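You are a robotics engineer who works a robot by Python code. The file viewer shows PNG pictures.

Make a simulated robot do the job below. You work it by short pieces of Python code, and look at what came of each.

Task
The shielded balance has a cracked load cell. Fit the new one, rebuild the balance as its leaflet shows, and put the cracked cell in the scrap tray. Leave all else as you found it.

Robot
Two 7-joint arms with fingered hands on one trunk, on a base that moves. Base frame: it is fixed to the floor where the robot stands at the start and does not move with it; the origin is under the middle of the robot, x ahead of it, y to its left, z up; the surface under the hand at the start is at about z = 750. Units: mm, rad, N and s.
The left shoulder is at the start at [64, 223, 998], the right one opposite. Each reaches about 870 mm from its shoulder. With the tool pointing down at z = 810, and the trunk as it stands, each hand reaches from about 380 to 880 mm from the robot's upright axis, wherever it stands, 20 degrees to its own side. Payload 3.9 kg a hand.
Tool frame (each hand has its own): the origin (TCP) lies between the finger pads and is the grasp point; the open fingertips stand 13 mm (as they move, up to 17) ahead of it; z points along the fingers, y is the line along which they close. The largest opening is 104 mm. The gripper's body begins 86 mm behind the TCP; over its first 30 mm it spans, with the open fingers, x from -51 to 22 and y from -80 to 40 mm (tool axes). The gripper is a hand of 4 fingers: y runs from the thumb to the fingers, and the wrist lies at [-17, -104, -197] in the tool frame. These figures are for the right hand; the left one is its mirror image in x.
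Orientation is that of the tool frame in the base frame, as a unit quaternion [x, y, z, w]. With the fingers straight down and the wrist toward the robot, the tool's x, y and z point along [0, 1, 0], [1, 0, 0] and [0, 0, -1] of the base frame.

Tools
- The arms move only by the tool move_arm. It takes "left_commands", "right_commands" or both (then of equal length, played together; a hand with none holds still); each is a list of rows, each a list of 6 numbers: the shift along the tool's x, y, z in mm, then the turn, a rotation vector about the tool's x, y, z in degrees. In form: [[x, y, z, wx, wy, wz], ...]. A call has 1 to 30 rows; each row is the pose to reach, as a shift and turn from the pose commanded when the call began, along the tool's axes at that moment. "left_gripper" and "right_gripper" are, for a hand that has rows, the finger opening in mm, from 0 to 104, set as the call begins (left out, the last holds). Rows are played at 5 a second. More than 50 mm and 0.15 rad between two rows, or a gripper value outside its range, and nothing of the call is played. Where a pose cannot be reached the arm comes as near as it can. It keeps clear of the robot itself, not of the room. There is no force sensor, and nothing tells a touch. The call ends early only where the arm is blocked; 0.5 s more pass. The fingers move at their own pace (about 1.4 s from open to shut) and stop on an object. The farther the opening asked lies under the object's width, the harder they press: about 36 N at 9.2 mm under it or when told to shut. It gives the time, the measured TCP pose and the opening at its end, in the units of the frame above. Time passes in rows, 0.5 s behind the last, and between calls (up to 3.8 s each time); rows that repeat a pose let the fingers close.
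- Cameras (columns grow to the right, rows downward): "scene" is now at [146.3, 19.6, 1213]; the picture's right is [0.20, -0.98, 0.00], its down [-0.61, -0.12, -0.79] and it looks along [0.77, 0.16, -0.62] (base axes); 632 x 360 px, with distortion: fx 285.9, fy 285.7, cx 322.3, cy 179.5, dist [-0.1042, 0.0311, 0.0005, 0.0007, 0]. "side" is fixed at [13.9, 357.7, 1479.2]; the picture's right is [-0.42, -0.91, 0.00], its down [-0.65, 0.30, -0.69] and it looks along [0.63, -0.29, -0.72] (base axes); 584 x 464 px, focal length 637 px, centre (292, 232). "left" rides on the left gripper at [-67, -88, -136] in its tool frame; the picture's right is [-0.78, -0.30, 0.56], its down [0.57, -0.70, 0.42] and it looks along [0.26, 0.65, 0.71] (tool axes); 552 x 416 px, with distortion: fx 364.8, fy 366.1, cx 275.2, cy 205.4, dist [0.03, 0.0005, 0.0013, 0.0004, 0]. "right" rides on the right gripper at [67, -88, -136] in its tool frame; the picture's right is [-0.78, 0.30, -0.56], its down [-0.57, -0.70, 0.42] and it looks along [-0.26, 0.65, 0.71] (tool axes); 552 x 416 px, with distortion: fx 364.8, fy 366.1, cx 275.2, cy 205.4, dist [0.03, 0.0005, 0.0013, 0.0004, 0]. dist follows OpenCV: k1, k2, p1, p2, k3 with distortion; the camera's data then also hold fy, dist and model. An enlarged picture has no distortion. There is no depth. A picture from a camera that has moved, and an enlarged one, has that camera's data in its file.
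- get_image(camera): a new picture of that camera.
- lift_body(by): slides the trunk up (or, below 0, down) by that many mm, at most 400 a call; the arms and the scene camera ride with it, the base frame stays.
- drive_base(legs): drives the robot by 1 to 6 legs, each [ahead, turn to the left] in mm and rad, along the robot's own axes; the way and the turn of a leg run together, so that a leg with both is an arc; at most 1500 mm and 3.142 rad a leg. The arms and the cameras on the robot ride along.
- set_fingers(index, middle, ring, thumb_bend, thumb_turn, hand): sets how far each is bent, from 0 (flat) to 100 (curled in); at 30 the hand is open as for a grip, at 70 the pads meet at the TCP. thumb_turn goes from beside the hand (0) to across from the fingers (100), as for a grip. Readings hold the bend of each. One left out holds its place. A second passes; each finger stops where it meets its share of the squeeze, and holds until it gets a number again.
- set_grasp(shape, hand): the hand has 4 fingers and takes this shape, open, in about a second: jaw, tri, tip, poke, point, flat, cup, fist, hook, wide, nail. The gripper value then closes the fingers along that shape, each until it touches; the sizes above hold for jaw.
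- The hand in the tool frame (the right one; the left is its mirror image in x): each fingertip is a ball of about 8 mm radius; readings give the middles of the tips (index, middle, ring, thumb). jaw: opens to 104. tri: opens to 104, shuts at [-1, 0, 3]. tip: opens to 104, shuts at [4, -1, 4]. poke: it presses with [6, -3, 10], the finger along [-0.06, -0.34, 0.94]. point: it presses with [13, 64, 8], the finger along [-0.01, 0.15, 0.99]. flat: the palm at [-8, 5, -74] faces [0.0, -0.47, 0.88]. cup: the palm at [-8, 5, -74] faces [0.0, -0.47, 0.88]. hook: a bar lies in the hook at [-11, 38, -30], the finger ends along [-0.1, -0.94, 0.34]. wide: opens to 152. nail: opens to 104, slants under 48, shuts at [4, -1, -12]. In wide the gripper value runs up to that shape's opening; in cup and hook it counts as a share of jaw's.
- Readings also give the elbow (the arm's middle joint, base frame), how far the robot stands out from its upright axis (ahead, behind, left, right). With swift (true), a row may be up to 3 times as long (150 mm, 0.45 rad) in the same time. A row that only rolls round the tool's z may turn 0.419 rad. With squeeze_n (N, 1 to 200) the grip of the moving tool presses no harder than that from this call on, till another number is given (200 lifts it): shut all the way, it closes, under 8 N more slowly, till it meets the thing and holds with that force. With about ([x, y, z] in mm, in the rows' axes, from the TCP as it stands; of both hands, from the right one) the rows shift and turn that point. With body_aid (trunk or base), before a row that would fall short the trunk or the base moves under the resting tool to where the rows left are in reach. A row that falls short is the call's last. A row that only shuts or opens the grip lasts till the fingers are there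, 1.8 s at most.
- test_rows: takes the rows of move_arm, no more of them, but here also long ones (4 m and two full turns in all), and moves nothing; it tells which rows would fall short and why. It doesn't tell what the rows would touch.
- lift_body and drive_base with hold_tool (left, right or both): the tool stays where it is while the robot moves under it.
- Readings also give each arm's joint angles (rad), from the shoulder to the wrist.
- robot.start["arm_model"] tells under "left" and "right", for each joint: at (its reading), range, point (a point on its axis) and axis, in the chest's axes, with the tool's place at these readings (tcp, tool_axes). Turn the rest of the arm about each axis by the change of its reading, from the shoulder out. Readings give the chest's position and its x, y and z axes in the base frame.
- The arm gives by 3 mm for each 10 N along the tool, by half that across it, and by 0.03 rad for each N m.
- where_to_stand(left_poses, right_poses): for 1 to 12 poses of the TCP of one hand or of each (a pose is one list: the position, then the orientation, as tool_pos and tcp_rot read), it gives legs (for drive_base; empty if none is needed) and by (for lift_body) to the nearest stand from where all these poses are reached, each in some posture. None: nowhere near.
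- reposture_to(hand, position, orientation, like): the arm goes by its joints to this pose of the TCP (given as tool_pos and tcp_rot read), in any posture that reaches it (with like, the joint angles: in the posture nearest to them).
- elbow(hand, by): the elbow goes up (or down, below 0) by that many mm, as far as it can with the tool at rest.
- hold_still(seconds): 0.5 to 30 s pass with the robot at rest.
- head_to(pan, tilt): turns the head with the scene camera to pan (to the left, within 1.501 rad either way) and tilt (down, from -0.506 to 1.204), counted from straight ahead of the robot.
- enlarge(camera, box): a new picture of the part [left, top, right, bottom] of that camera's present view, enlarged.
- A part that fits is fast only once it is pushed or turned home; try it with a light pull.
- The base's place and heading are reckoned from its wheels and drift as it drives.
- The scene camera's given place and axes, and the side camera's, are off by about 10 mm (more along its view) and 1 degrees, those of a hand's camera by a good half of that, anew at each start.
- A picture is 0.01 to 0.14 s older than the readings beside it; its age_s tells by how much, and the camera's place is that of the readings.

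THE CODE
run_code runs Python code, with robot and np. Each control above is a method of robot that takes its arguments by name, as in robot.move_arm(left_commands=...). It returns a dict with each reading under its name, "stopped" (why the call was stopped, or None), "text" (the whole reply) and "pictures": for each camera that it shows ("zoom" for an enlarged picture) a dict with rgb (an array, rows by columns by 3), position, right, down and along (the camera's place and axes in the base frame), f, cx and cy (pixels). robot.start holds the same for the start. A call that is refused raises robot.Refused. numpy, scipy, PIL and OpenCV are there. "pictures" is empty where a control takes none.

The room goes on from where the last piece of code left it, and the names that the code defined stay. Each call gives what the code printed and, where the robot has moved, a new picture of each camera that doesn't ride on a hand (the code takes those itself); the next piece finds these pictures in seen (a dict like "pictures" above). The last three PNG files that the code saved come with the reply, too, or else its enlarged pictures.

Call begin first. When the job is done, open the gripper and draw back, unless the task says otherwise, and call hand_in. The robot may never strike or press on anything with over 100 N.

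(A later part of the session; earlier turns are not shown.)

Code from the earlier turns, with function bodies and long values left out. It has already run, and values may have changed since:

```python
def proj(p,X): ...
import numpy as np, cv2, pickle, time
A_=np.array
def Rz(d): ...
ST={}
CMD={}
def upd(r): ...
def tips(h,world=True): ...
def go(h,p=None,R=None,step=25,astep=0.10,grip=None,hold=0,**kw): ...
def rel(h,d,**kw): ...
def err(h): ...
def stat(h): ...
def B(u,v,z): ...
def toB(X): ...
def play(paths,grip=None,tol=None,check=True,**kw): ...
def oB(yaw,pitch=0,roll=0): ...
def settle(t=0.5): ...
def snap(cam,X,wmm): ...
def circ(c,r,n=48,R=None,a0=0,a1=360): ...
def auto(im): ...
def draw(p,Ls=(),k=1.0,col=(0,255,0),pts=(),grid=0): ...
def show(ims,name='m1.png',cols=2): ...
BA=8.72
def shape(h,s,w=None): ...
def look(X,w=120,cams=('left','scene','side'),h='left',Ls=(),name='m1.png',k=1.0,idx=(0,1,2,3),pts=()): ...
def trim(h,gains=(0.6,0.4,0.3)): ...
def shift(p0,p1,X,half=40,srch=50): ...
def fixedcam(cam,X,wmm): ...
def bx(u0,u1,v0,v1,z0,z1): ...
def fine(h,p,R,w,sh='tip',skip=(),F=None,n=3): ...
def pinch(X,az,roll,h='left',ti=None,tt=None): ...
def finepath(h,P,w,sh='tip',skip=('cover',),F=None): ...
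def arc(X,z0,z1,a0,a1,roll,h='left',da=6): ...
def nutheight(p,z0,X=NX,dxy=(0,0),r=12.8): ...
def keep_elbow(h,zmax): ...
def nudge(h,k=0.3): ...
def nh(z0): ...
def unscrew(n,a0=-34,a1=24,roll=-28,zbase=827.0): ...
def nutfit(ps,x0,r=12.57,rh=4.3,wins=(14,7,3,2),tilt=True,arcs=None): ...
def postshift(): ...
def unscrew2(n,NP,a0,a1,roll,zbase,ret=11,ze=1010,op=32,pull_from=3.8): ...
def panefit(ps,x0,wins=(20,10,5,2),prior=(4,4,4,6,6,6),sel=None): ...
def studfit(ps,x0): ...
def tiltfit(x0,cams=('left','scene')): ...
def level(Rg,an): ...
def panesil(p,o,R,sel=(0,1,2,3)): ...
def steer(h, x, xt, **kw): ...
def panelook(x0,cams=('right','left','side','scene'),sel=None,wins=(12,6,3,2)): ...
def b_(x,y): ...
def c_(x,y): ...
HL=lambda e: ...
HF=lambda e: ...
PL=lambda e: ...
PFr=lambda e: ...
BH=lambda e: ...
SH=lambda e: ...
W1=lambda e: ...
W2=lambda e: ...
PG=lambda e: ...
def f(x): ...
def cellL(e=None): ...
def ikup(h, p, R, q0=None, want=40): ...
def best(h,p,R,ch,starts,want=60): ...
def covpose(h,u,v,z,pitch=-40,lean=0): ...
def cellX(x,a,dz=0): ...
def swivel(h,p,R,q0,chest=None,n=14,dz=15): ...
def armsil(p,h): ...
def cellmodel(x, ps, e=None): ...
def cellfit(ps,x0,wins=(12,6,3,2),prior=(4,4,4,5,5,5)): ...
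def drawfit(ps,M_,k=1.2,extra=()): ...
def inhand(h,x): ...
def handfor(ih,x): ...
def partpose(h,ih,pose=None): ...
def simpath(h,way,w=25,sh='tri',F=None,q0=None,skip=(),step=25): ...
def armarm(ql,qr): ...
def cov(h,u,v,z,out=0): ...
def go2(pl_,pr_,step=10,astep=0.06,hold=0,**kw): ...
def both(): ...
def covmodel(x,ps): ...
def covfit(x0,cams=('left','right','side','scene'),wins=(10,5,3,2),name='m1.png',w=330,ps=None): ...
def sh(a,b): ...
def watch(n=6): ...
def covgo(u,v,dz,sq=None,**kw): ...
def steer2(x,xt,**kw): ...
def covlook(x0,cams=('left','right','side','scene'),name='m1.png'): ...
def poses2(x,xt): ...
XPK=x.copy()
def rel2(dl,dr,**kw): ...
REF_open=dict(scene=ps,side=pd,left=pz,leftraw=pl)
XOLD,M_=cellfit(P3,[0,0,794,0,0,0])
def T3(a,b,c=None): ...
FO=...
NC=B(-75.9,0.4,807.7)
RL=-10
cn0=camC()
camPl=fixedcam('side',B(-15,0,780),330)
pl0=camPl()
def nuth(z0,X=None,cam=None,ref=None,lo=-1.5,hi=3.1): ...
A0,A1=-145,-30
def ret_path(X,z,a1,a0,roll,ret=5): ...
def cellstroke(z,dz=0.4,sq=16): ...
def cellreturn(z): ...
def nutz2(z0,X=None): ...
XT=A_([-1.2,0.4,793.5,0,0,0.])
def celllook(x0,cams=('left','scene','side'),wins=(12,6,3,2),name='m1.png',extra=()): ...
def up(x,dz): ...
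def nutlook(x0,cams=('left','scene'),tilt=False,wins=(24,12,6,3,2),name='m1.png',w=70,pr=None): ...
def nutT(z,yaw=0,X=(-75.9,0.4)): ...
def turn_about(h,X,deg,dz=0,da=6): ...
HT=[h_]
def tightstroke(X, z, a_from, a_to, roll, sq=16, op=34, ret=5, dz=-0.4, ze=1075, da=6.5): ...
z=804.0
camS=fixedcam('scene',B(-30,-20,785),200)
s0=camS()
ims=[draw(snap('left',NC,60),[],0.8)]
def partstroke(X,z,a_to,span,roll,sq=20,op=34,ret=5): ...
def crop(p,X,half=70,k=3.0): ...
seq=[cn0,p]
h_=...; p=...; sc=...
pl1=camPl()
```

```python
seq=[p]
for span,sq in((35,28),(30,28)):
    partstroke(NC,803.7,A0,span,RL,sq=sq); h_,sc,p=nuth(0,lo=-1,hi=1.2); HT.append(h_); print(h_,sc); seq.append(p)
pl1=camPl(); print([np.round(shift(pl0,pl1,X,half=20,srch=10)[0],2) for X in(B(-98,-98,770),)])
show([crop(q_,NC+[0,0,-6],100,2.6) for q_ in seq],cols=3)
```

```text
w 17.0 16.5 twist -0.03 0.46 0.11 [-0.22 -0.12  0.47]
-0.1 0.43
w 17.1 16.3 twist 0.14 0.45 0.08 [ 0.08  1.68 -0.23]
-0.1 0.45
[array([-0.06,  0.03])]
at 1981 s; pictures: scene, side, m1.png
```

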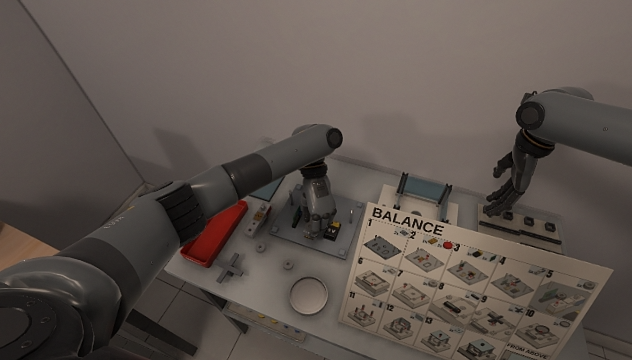

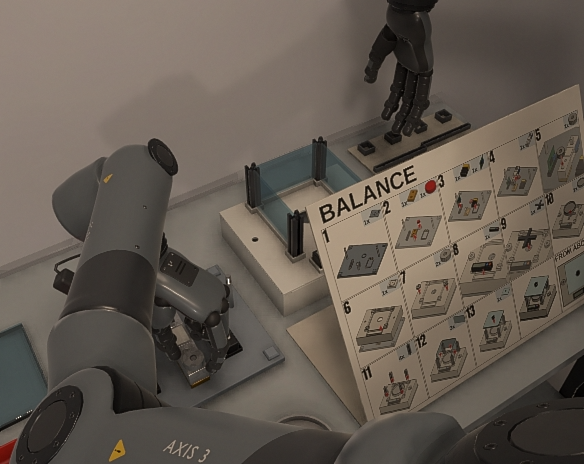

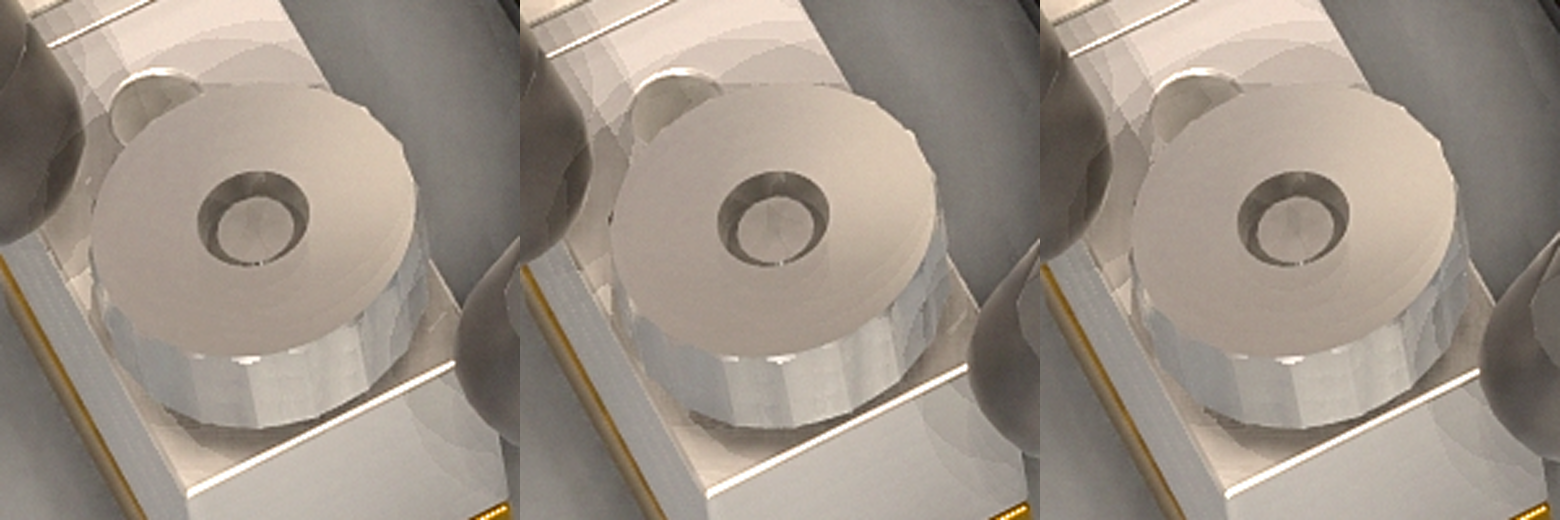

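```python
rel('left',[0,0,25],step=6); rel('left',[0,0,90],step=18)
way=[(B(-30,90,950),oB(-75,0)),(B(-10,150,975),oB(-15,0)),(B(0,150,975),oB(45,-25)),cov('left',-25,20,915,0)]
for p,R in way: go('left',p,R,step=20,astep=0.1); print(ST['left_joint angles'],ST['left_elbow'])
upd(robot.set_grasp(shape='cup',hand='left')); go('left',grip=19,hold=8); settle()
ps=snap('scene',B(-15,0,780),300); pd=snap('side',B(-15,0,780),300); pz=snap('left',B(-30,0,780),200)
P3=[snap('left',B(-32,0,790),150),snap('scene',B(-32,0,790),190),snap('side',B(-32,0,790),170)]
XIN,M_=cellfit(P3,XT); print('old',np.round(XOLD,2))
show([draw(REF_open['left'],[],1.2),draw(pz,[],1.2),draw(REF_open['side'],[],1.2),draw(pd,[],1.2)])
print([np.round(shift(REF_open['side'],pd,X,half=16,srch=12)[0],2).tolist() for X in(B(-98,-98,770),B(68,-98,770),B(-98,98,770),B(-45,-53,781),B(-22,52,804),B(0,0,808),B(0,-90,828))])
```

```text
[0.686, 1.138, -0.641, 1.672, 1.806, -1.23, -0.942] [105.5, 503.3, 1164.0]
[0.501, 1.367, -0.649, 1.969, 1.14, -0.859, 0.384] [45.2, 521.0, 1193.5]
[0.806, 1.075, -0.756, 1.665, 1.107, -1.581, 1.316] [137.1, 491.0, 1172.8]
[0.756, 0.956, -0.616, 1.628, 1.381, -1.78, 2.128] [145.5, 475.7, 1144.6]
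fit n 597 of 675 med px 0.71
cell [  0.01  -1.57 793.26   1.07  -0.6   -1.38]
old [ -1.32   0.66 793.51   0.68  -0.93   0.26]
[[-0.06, 0.02], [-0.02, -0.01], [-0.07, 0.0], [-0.05, 0.01], [-0.06, 0.09], [1.55, -1.51], [-0.04, 0.03]]
at 1999 s; pictures: scene, side, m1.png
```

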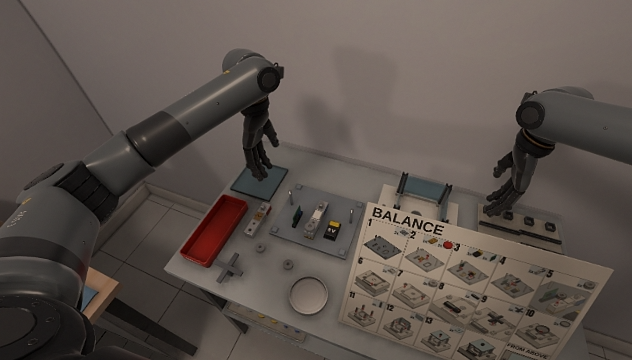

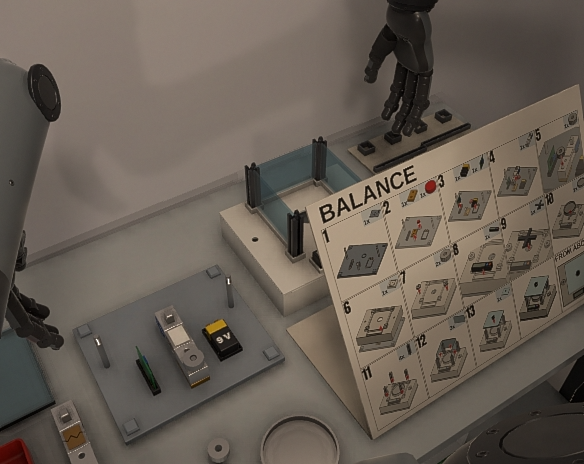

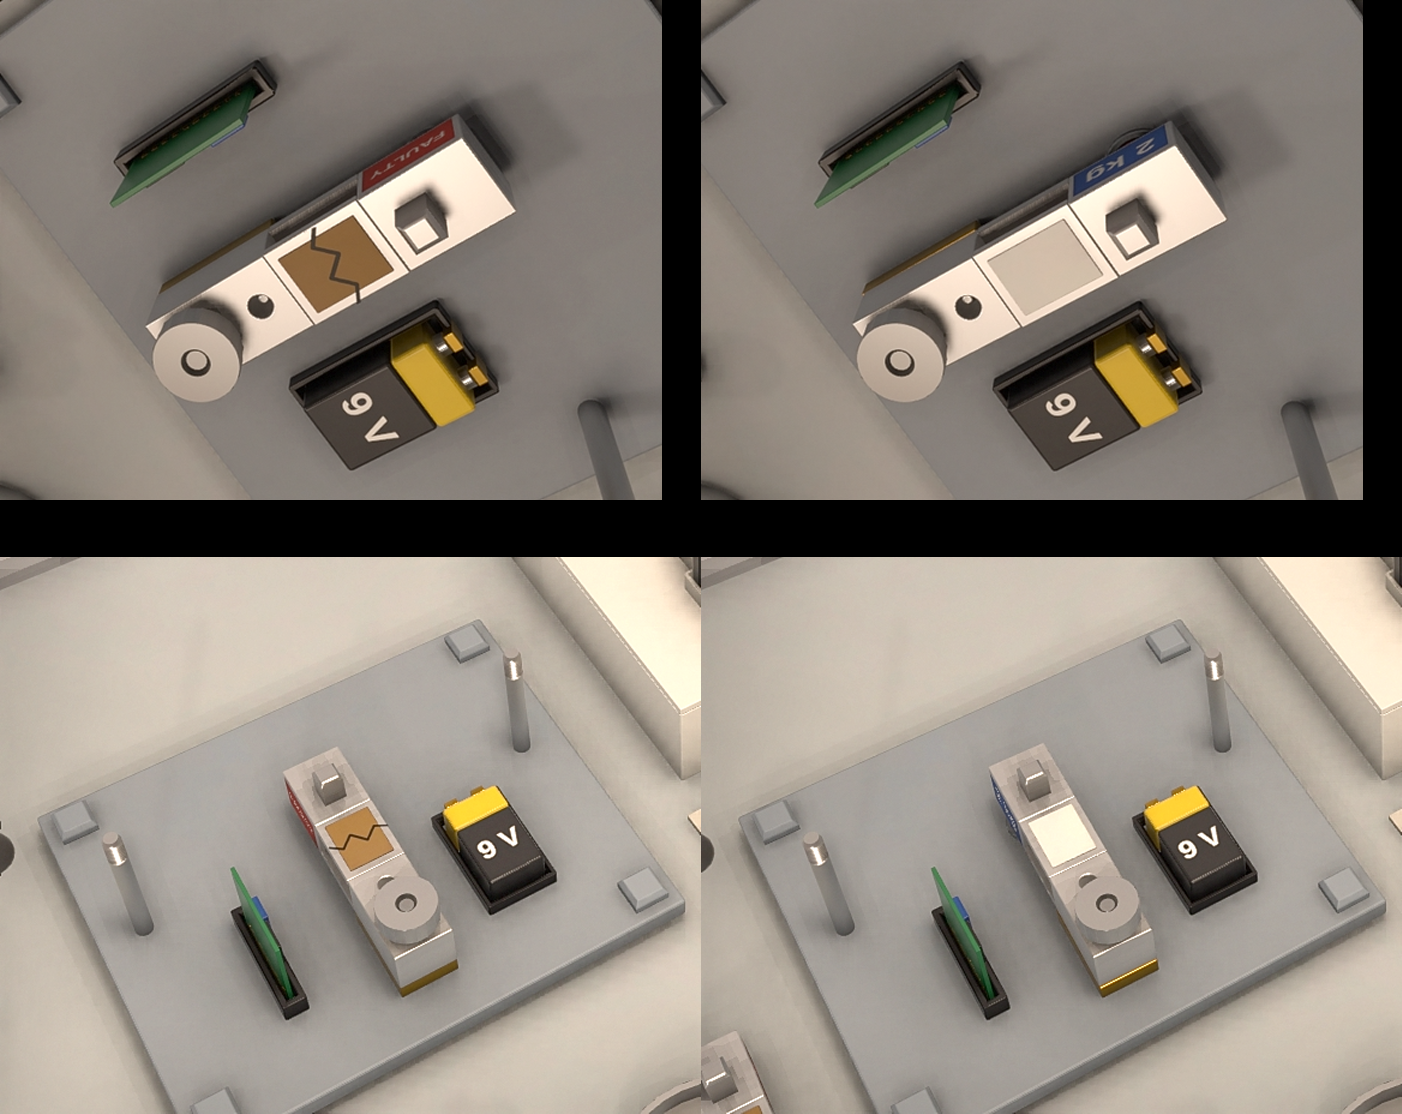

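```python
way=[(B(0,150,975),oB(45,-25)),(B(-10,150,975),oB(-15,0)),(B(0,60,930),oB(-70,0))]
for p,R in way: go('left',p,R,step=20,astep=0.1)
shape('left','tip',34)
Xe=B(10,-1.8,788)
pe=pinch(Xe,-91,0); print(fine('left',*pe,34,'tip',F=FO,skip=('cell',)))
go('left',*pinch(Xe+[0,0,40],-91,0),step=15); keep_elbow('left',1075); trim('left',(0.6,)); go('left',*pe,step=6); trim('left',(0.5,)); stat('left')
print(np.round([toB(t) for t in tips('left')[[0,3]]],1))
look(B(-10,0,795),150,cams=('left','scene','side'),k=1.2,idx=(0,3));
```

```text
[(10.8, 'peg'), (11.2, 'plate'), (18.5, 'pcb')]
left pos [545.7, 297.8, 791.8] err [ 1.91 -0.2   0.5 ] [-0.04  0.04  0.04] w 32.2 bend [57.0, 93.0, 95.0, 58.0, 100.0] elb [185.2, 393.7, 1059.8] q [0.661, 0.548, -0.6, 1.176, 1.433, -1.223, -1.187]
[[ 11.6 -28.  788.9]
 [ 11.4  22.3 788. ]]
at 2017 s; pictures: scene, side, m1.png
```

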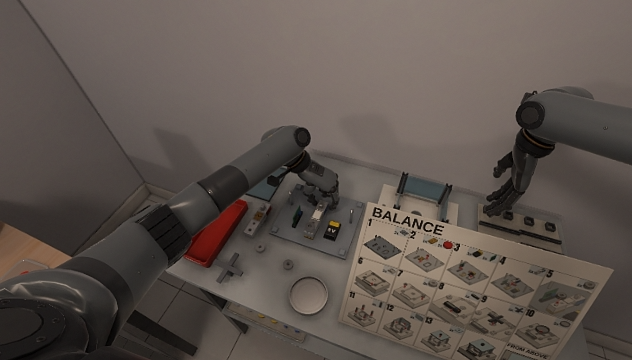

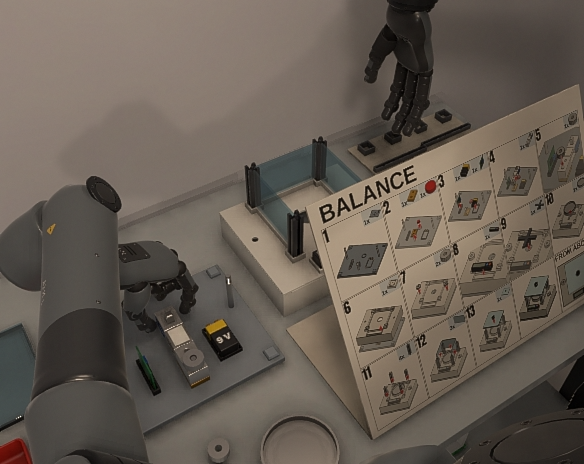

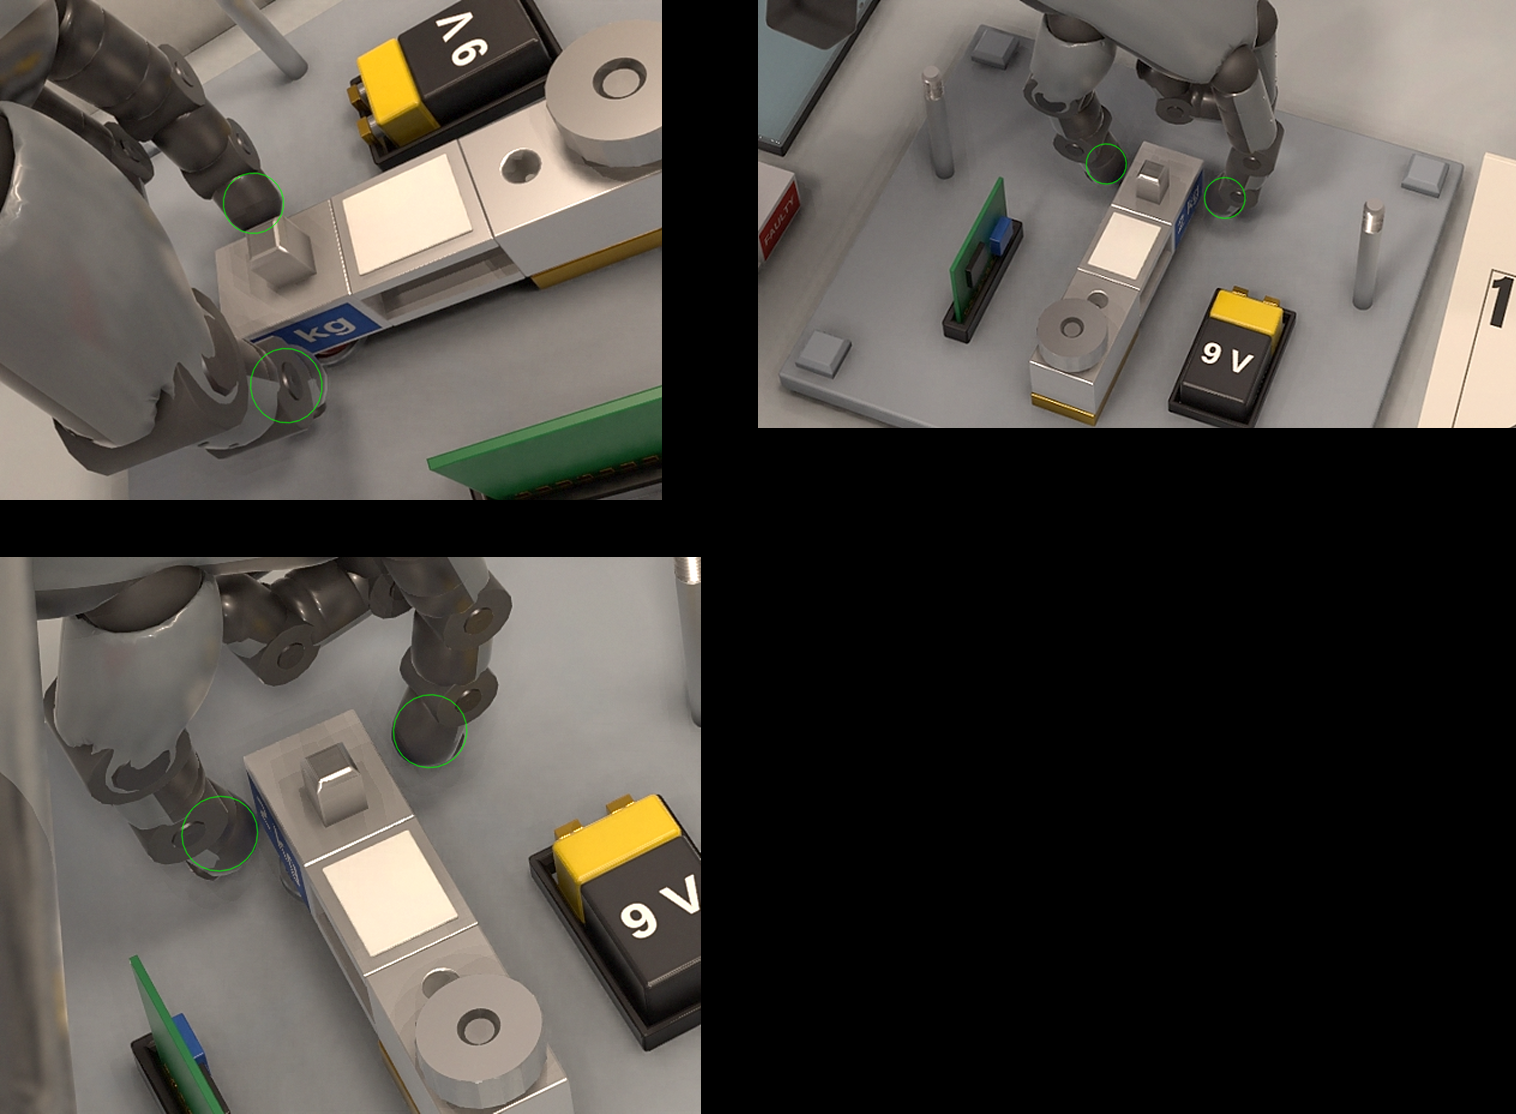

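```python
camR=fixedcam('side',B(-15,0,780),300)
def pegoff():
    p=camR(); d=shift(REF_open['side'],p,B(0,0,806),half=11,srch=10); pl_=shift(REF_open['side'],p,B(-98,-98,770),half=16,srch=10)[0]
    r=p['right']@Rz(BA); dn=p['down']@Rz(BA); M=A_([r[:2],dn[:2]]); e=np.linalg.solve(M,d[0]); print('peg off',np.round(e,2),round(d[1],2),'plate',np.round(pl_,2),'arm',np.round(err('left')[0]@Rz(BA),1)); return e,p
e,p=pegoff()
go('left',grip=0,squeeze_n=12); settle(); e,p=pegoff()
tot=np.zeros(2)
for k in range(6):
    if np.linalg.norm(e)<0.6 or np.linalg.norm(tot)>6: break
    st=-e/np.linalg.norm(e)*min(1.3,np.linalg.norm(e)); tot+=st; rel('left',Rz(BA)@[st[0],st[1],0]); settle(); e,p=pegoff()
print(tot); show([draw(REF_open['side'],[],1.2),draw(p,[],1.2)])
```

```text
peg off [ 0.9  -2.42] 0.81 plate [-0.05  0.03] arm [ 1.9 -0.5  0.5]
peg off [ 0.86 -2.43] 0.82 plate [-0.05  0.03] arm [ 1.6 -0.3  0.1]
peg off [ 0.87 -2.4 ] 0.8 plate [-0.06  0.03] arm [ 2.  -1.2  0.2]
peg off [ 0.89 -2.37] 0.79 plate [-0.05  0.03] arm [ 2.3 -1.3  0.4]
peg off [ 0.89 -2.35] 0.77 plate [-0.05  0.03] arm [ 3.1 -1.9  0.5]
peg off [ 0.97 -1.55] 0.75 plate [-0.05  0.03] arm [ 3.5 -2.7  0.6]
peg off [ 0.75 -1.36] 0.75 plate [-0.05  0.03] arm [ 3.  -4.7  0.3]
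[-2.48  5.98]
at 2024 s; pictures: scene, side, m1.png
```

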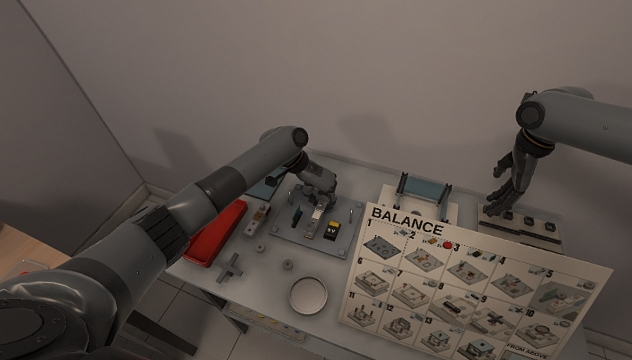

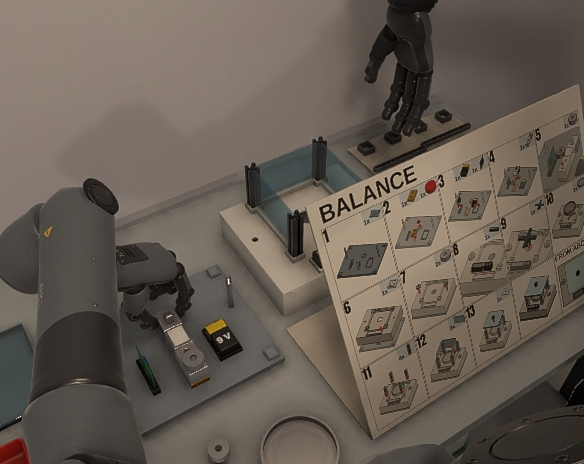

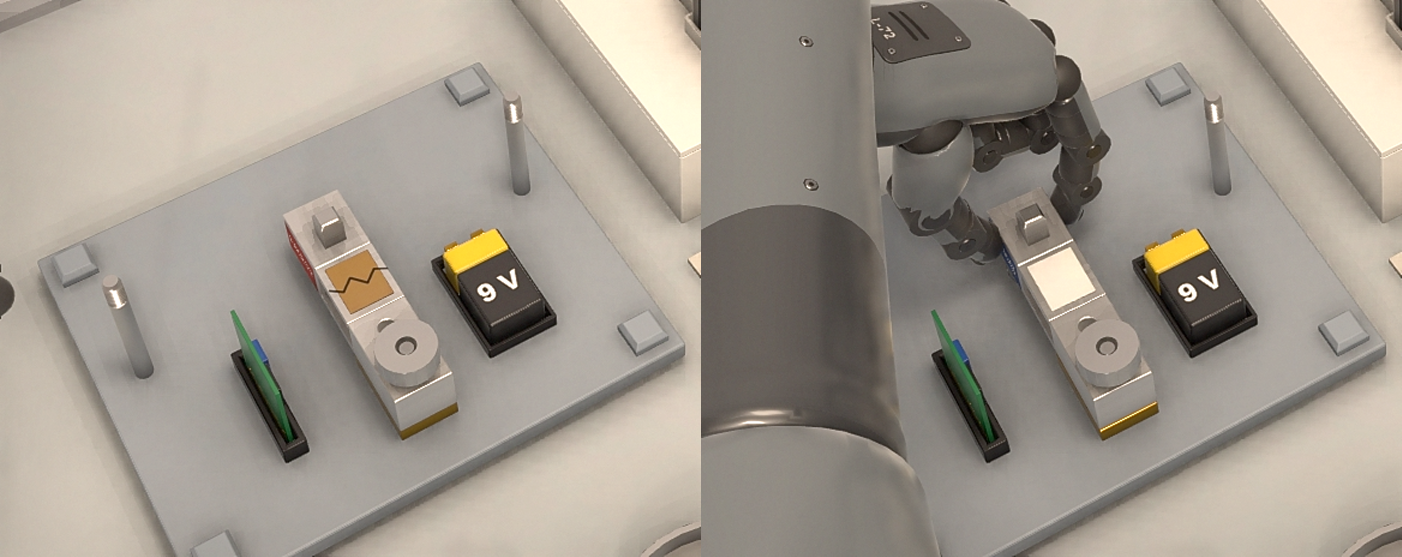

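```python
settle(1.5); e,p=pegoff()
rel('left',Rz(BA)@[2.4,-3.5,0],step=1.5); settle(); e,p=pegoff()
go('left',grip=34,hold=2); rel('left',[0,0,30],step=6); settle(); e,p=pegoff()
h_,sc,pn_=nuth(0,lo=-1,hi=1.2); print(h_,sc)
show([draw(snap('side',B(-30,0,790),130),[],1.3),draw(snap('left',B(-30,0,790),130),[],1.3)])
```

```text
peg off [ 0.77 -1.33] 0.77 plate [-0.06  0.03] arm [ 3.  -4.6  0.4]
peg off [ 0.89 -2.34] 0.76 plate [-0.06  0.03] arm [ 3.  -2.4 -0.2]
peg off [ 0.93 -2.38] 0.88 plate [-0.06  0.03] arm [ 0.  -0.2  0.9]
-0.15 0.59
at 2031 s; pictures: scene, side, m1.png
```

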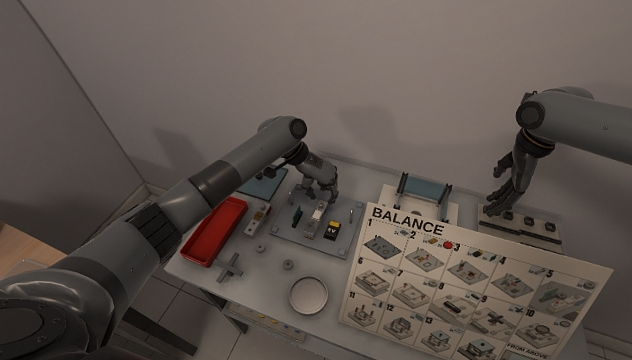

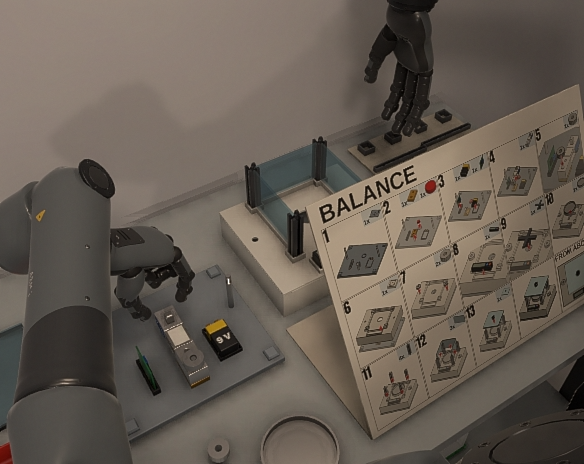

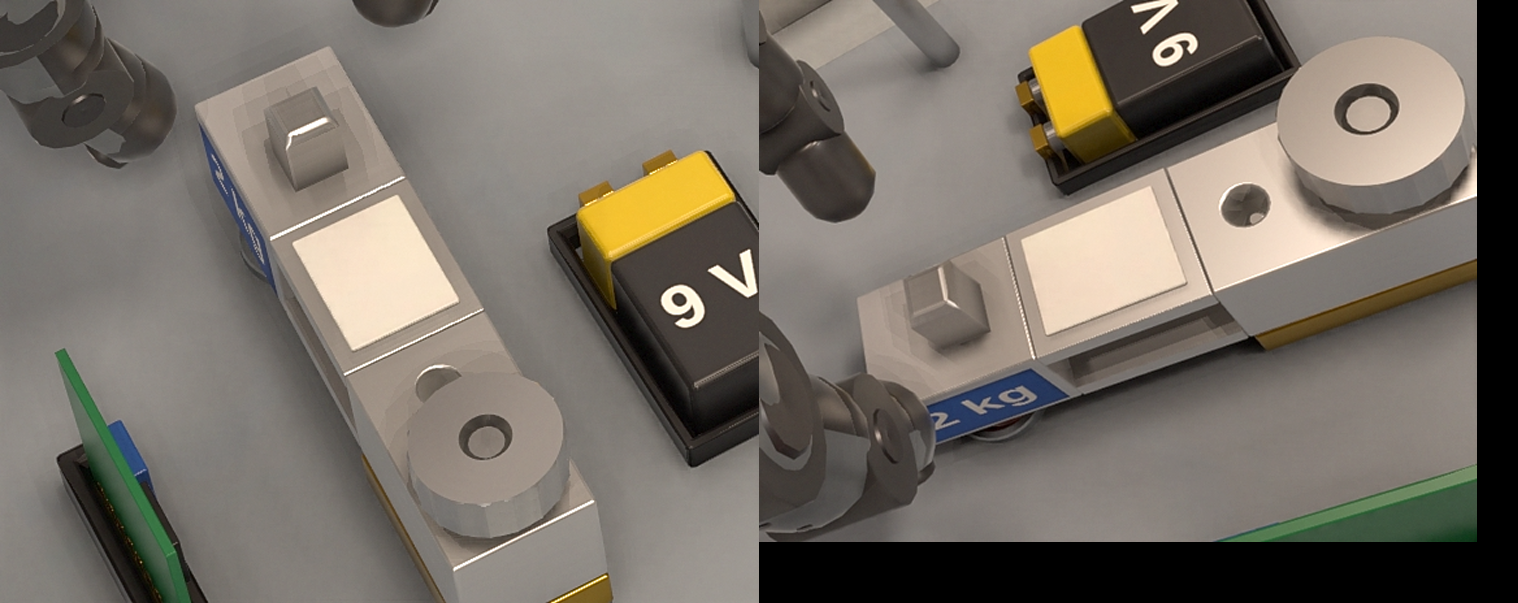

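```python
S0,S1=-120,-60; zz=802.5
print(finepath('left',arc(NC,zz,zz,S0,S1,RL),34,'tip',skip=(),F=FO),finepath('left',arc(NC,zz,zz,S0,S1,RL),21,'tip',skip=(),F=FO))
go('left',*pinch([NC[0],NC[1],830],S0,RL),step=15); keep_elbow('left',1060); trim('left',(0.6,)); go('left',*pinch([NC[0],NC[1],zz],S0,RL),step=6)
for k in range(3):
    nudge('left',0.3); go('left',*pinch([NC[0],NC[1],zz],S0,RL)); go('left',grip=0,squeeze_n=30); w0=ST['left_width']
    play({'left':arc(NC,zz,zz+0.2,S0,S1,RL,da=5)},check=False); w1=ST['left_width']; e=err('left')
    go('left',grip=34); play({'left':ret_path(NC,zz,S1,S0,RL,3)},check=False); settle()
    h_,sc,p=nuth(0,lo=-1,hi=1.5); print(k,h_,sc,w0,w1,e)
show([draw(p,[circ(NC+[0,0,h_],4.3)],1.2),draw(snap('left',NC,110),[],1.2)])
```

```text
(4.2, 'cell') (1.9, 'cell')
0 -0.05 0.49 17.1 16.3 (array([0.4 , 0.97, 0.57]), array([ 0.08, -0.07, -0.2 ]))
1 0.1 0.47 14.9 14.3 (array([ 0.5 , -0.23,  0.97]), array([-0.21,  0.04, -0.08]))
2 0.3 0.47 17.3 16.3 (array([-0.3 , -0.23,  0.37]), array([ 0.2 , -0.02, -0.1 ]))
at 2064 s; pictures: scene, side, m1.png
```

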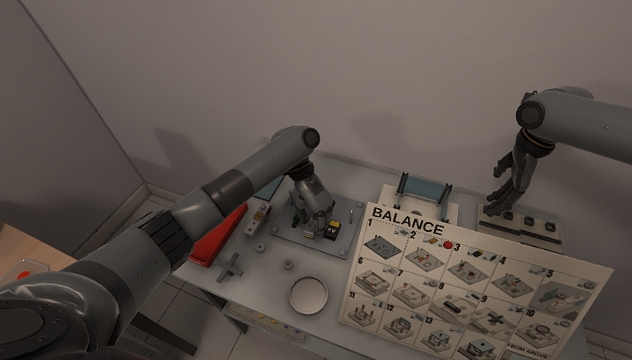

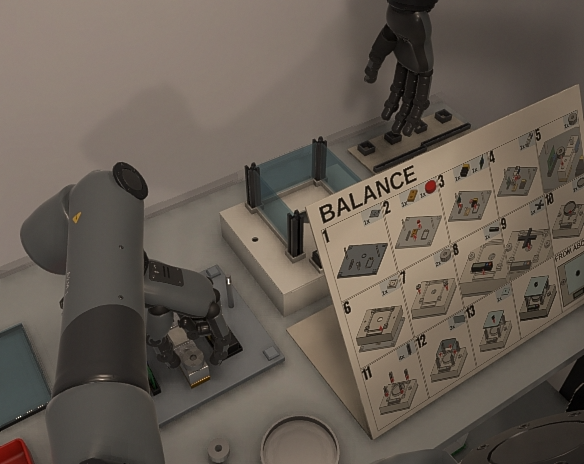

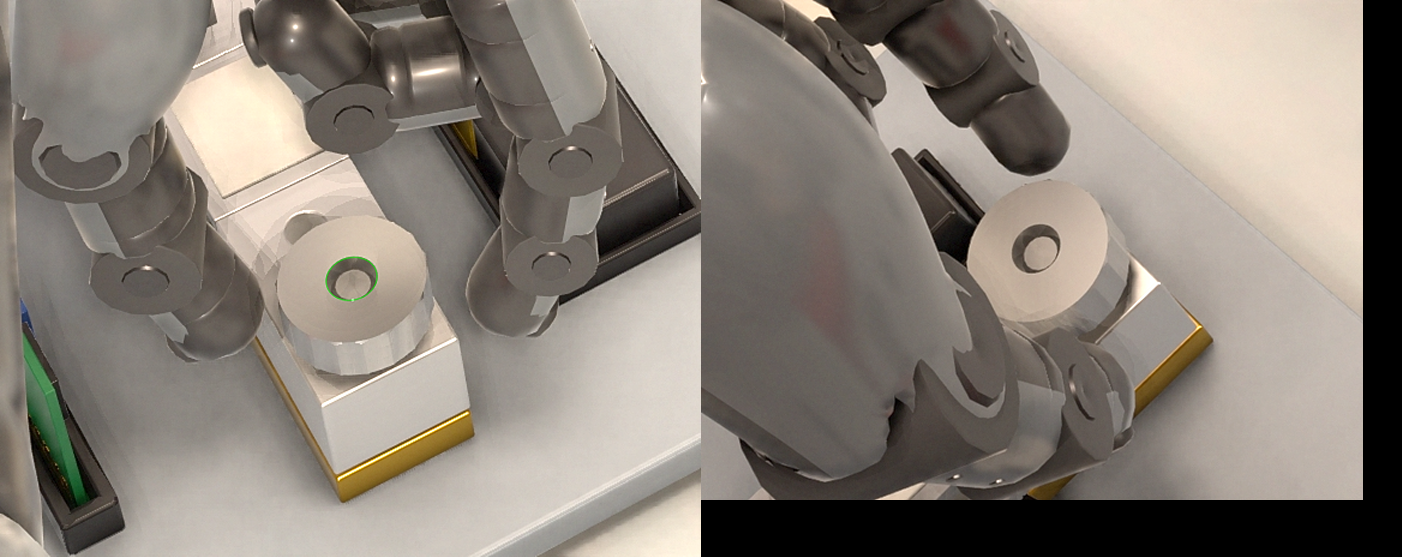

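```python
rel('left',[0,0,32],step=8); go('left',*pinch(Xe+[0,0,45],-91,0),step=15); trim('left',(0.6,)); e,p=pegoff()
Xe2=B(10,e[1]*1.13+0.5,788); go('left',*pinch(Xe2,-91,0),step=6); trim('left',(0.5,))
go('left',grip=0,squeeze_n=8); settle(); e,p=pegoff()
tot=np.zeros(2)
for k in range(7):
    if np.linalg.norm(e)<0.5 or np.linalg.norm(tot)>4.5: break
    st=-e/np.linalg.norm(e)*min(1.2,0.8*np.linalg.norm(e)); tot+=st; rel('left',Rz(BA)@[st[0],st[1],0]); settle(); e,p=pegoff()
print(tot); go('left',grip=34,hold=2); rel('left',[0,0,30],step=6); settle(); e,p=pegoff()
show([draw(REF_open['side'],[],1.2),draw(p,[],1.2)])
```

```text
peg off [ 0.95 -1.21] 0.87 plate [-0.06  0.04] arm [-0.2 -1.9  0.4]
peg off [ 1.12 -2.01] 0.81 plate [-0.06  0.03] arm [ 0.  -0.3 -0.1]
peg off [ 1.13 -1.99] 0.81 plate [-0.06  0.03] arm [ 0.6 -1.4  0. ]
peg off [ 0.3  -0.77] 0.82 plate [-0.07  0.03] arm [-0.4 -1.2 -0.3]
peg off [ 0.31 -0.76] 0.81 plate [-0.07  0.03] arm [-0.1 -1.7 -0.3]
peg off [-0.11  0.07] 0.77 plate [-0.06  0.03] arm [ 0.3 -2.2 -0.1]
[-1.66  3.32]
peg off [-0.08  0.05] 0.87 plate [-0.06  0.03] arm [ 0.4 -0.6 -1.2]
at 2080 s; pictures: scene, side, m1.png
```

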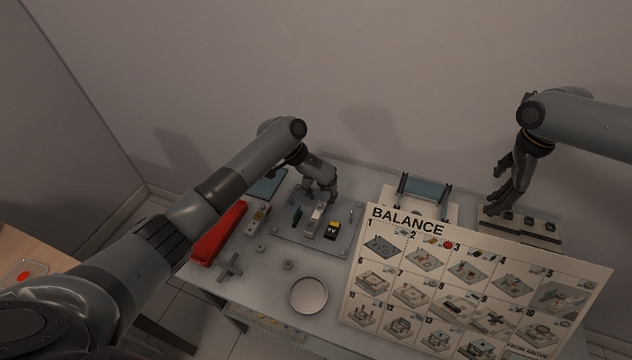

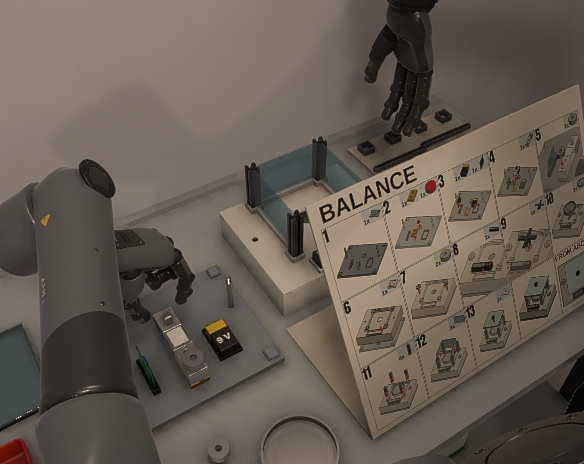

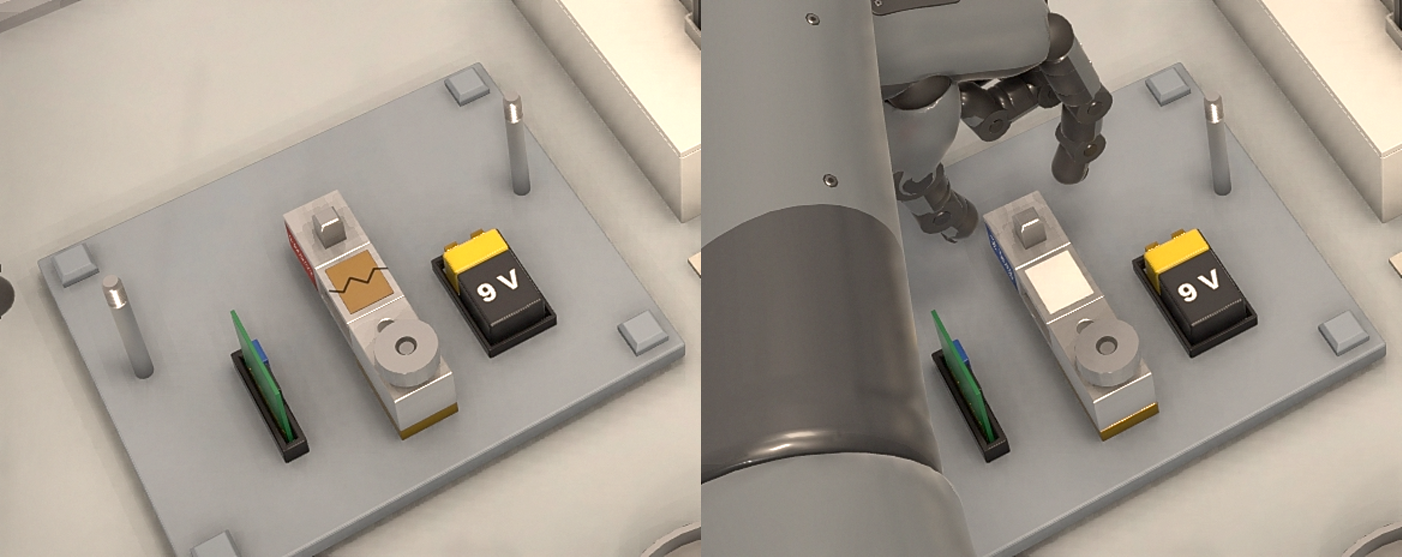

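```python
S0,S1=-116,-64; zz=803.5
def shortCW(n,sq):
    for k in range(n):
        nudge('left',0.3); go('left',*pinch([NC[0],NC[1],zz],S1,RL)); go('left',grip=0,squeeze_n=sq); w0=ST['left_width']
        play({'left':arc(NC,zz,zz-0.1,S1,S0,RL,da=4)},check=False); w1=ST['left_width']; e=err('left')
        go('left',grip=34); settle(); h_,sc,p=nuth(0,lo=-1,hi=1.5); print(k,h_,sc,w0,w1,e[0],e[1][2],err('left')[1][2])
        if k<n-1: play({'left':ret_path(NC,zz,S0,S1,RL,3)},check=False)
    return p
def pegcheck():
    rel('left',[0,0,32],step=8); go('left',*pinch(B(25,0,850),-91,0),step=18); settle(); return pegoff()
def tonut():
    go('left',*pinch([NC[0],NC[1],835],S1,RL),step=18); keep_elbow('left',1030); trim('left',(0.6,)); go('left',*pinch([NC[0],NC[1],zz],S1,RL),step=6)
tonut(); p1_=shortCW(3,16); e,p=pegcheck()
show([draw(p1_,[],1.2),draw(p,[],1.2)])
```

```text
0 0.1 0.46 20.4 19.0 [ 0.83  0.3  -1.83] 0.08 -0.03
1 0.0 0.48 17.8 17.8 [ 0.03 -0.1  -1.03] -0.11 -0.12
2 -0.1 0.51 20.4 19.8 [-0.27  0.1  -0.53] 0.24 -0.0
peg off [-0.08 -1.2 ] 0.86 plate [-0.07  0.04] arm [-2.   0.1  0. ]
at 2113 s; pictures: scene, side, m1.png
```

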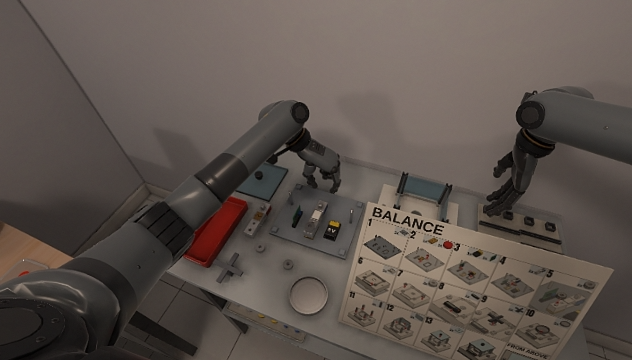

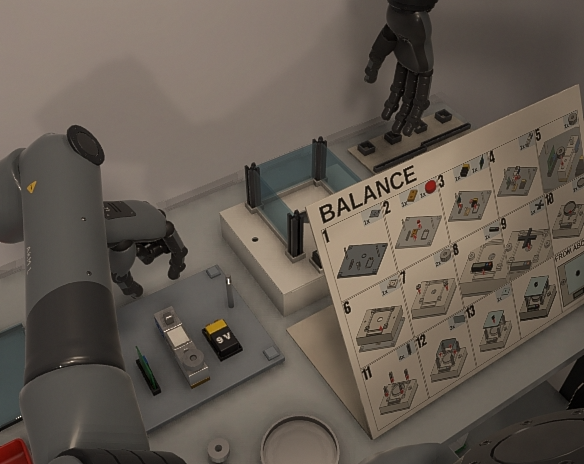

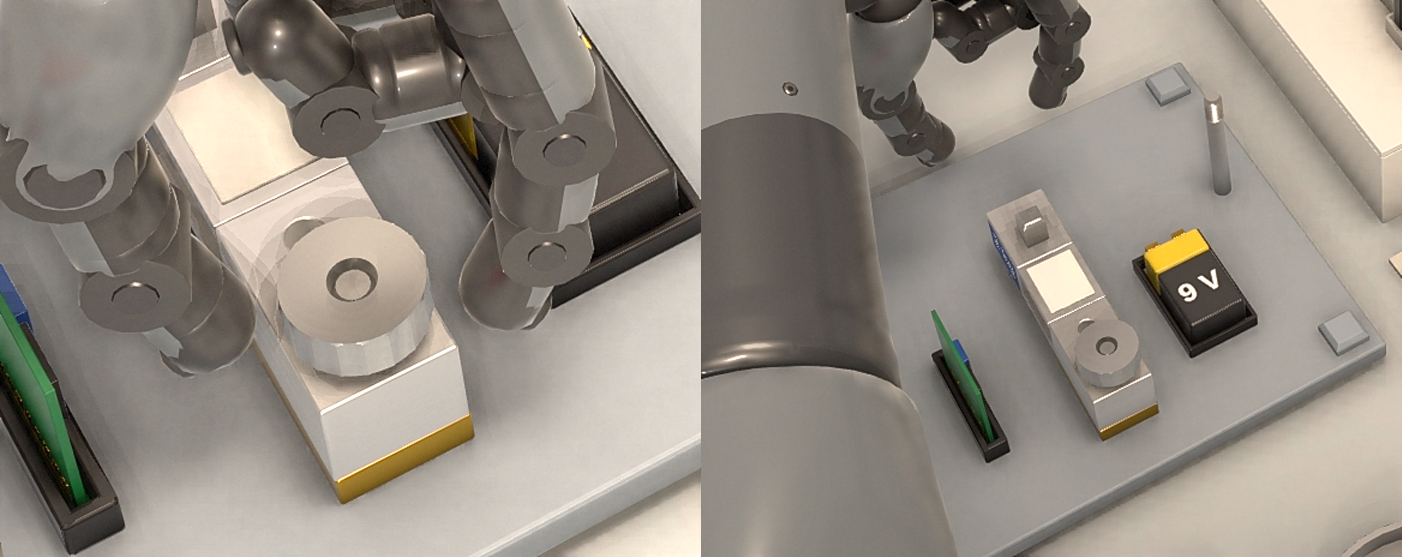

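```python
tonut(); p1_=shortCW(3,28); e,p=pegcheck()
show([crop(cn0,NC+[0,0,-6],100,2.6),crop(p1_,NC+[0,0,-6],100,2.6),draw(p,[],1.1)],cols=3)
```

```text
0 -0.1 0.47 20.3 16.1 [ 2.83 -0.2  -0.33] 0.59 -0.0
1 -0.15 0.5 19.7 18.9 [ 0.93  0.1  -1.43] 0.67 -0.02
2 -0.15 0.5 19.3 17.7 [-5.47  2.4  -2.23] 0.34 -0.15
peg off [-0.03 -1.61] 0.86 plate [-0.07  0.05] arm [ 0.4 -1.4 -0.8]
at 2146 s; pictures: scene, side, m1.png
```

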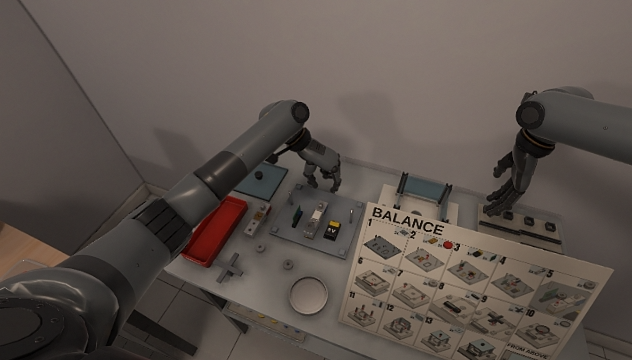

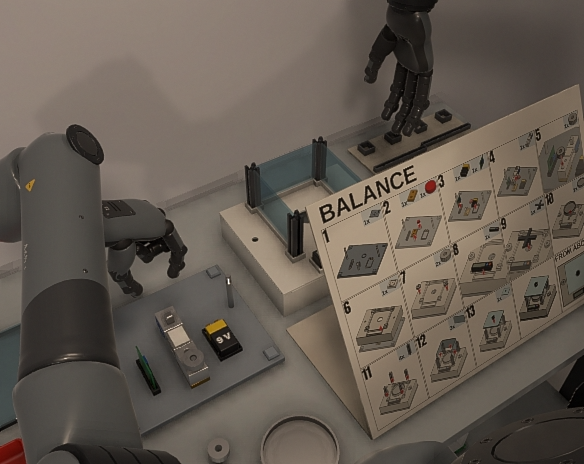

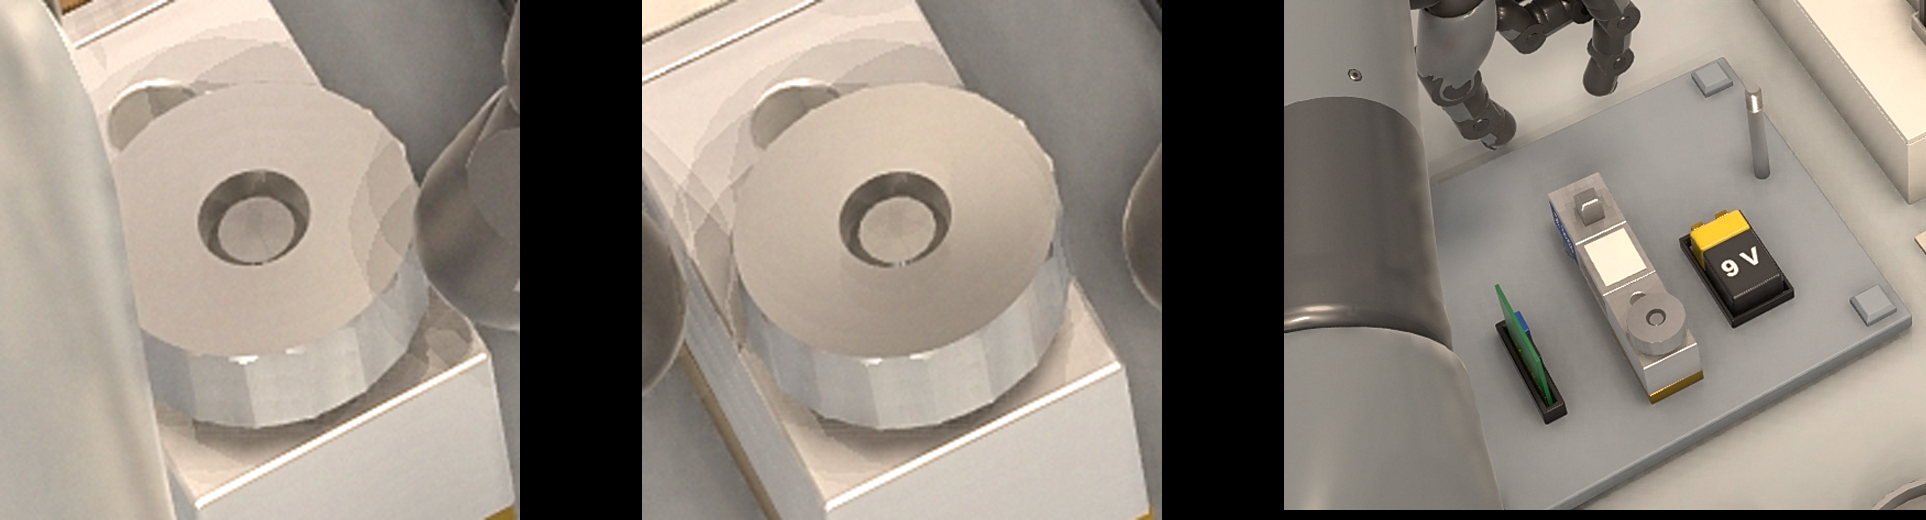

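```python
FO['nutcell']=bx(-89,-63,-13,13,793,808)
way=[(B(0,90,950),oB(-70,0)),(B(-10,150,975),oB(-15,0)),(B(0,150,975),oB(45,-25)),cov('left',-10,0,915,0)]
for p,R in way: go('left',p,R,step=20,astep=0.1)
stat('left')
upd(robot.set_grasp(shape='cup',hand='left')); play({h:[CMD[h]]*8 for h in('left','right')},grip={'left':19,'right':19},squeeze_n=200); settle(0.8)
DU=6.0; PU,PV=XPK[0]+DU,XPK[1]
go2(cov('left',PU,PV,910,16),cov('right',PU,PV,910,20),step=18); both()
go2(cov('left',PU,PV,830,13),cov('right',PU,PV,832,14),step=14); both()
go2(cov('left',PU,PV,780,11),cov('right',PU,PV,782,11),step=8); settle(); both()
x=covlook(XPK,cams=('left','right','scene'))
```

```text
left pos [516.8, 358.5, 964.6] err [-0.61  0.33 -0.29] [0.29 0.02 0.05] w 34.5 bend [58.0, 93.0, 95.0, 57.0, 100.0] elb [172.5, 441.2, 1105.0] q [0.724, 0.744, -0.466, 1.555, 1.175, -1.92, 2.096]
left err [-0.4 -0.2 -1.5] [ 0.39  0.04 -0.1 ] bend [26.0, 20.0, 24.0] tips [[81.7, -126.0, 912.0], [56.6, -124.9, 904.6], [33.1, -127.5, 917.1]] (126, 'leaf') [1.176, 0.29, -0.852, 1.049, 1.223, -1.702, 2.32] 1150.5
right err [-2.6 -1.7 -0. ] [-0.27 -0.23 -0.05] bend [26.0, 20.0, 24.0] tips [[79.6, -388.8, 911.7], [54.8, -387.7, 906.4], [30.6, -387.7, 919.3]] (166, 'leaf') [1.431, 1.011, -1.548, 1.405, 1.937, -1.333, 2.29] 1273.0
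gap 122
left err [ 0.7  1.1 -1.3] [ 0.27 -0.   -0.2 ] bend [26.0, 20.0, 24.0] tips [[82.9, -127.8, 832.1], [57.8, -126.6, 824.7], [34.2, -129.2, 837.2]] (71, 'leaf') [1.127, 0.188, -0.909, 0.855, 1.168, -1.55, 2.22] 1133.2
right err [-1.1 -0.9  0.6] [-0.25 -0.12  0.  ] bend [26.0, 20.0, 24.0] tips [[81.0, -382.0, 834.3], [56.1, -380.9, 829.0], [32.0, -381.0, 842.0]] (108, 'leaf') [1.312, 0.897, -1.564, 1.3, 1.871, -1.23, 2.262] 1230.7
gap 106
left err [ 1.2  1.6 -1.3] [ 0.38 -0.01 -0.21] bend [26.0, 20.0, 24.0] tips [[83.4, -129.2, 782.2], [58.3, -128.0, 774.8], [34.7, -130.6, 787.3]] (41, 'leaf') [1.138, 0.077, -0.944, 0.614, 1.162, -1.429, 2.114] 1130.3
right err [-0.2 -1.5 -1.7] [-0.27 -0.19 -0.15] bend [26.0, 20.0, 24.0] tips [[81.9, -379.6, 782.0], [57.1, -378.4, 776.7], [32.9, -378.4, 789.6]] (73, 'leaf') [1.248, 0.794, -1.59, 1.171, 1.857, -1.166, 2.211] 1199.2
gap 97
fit n 424 of 915 med px 0.47
cover [  61.34 -254.45  801.44    0.19    0.11   -0.37]
at 2167 s; pictures: scene, side, m1.png
```

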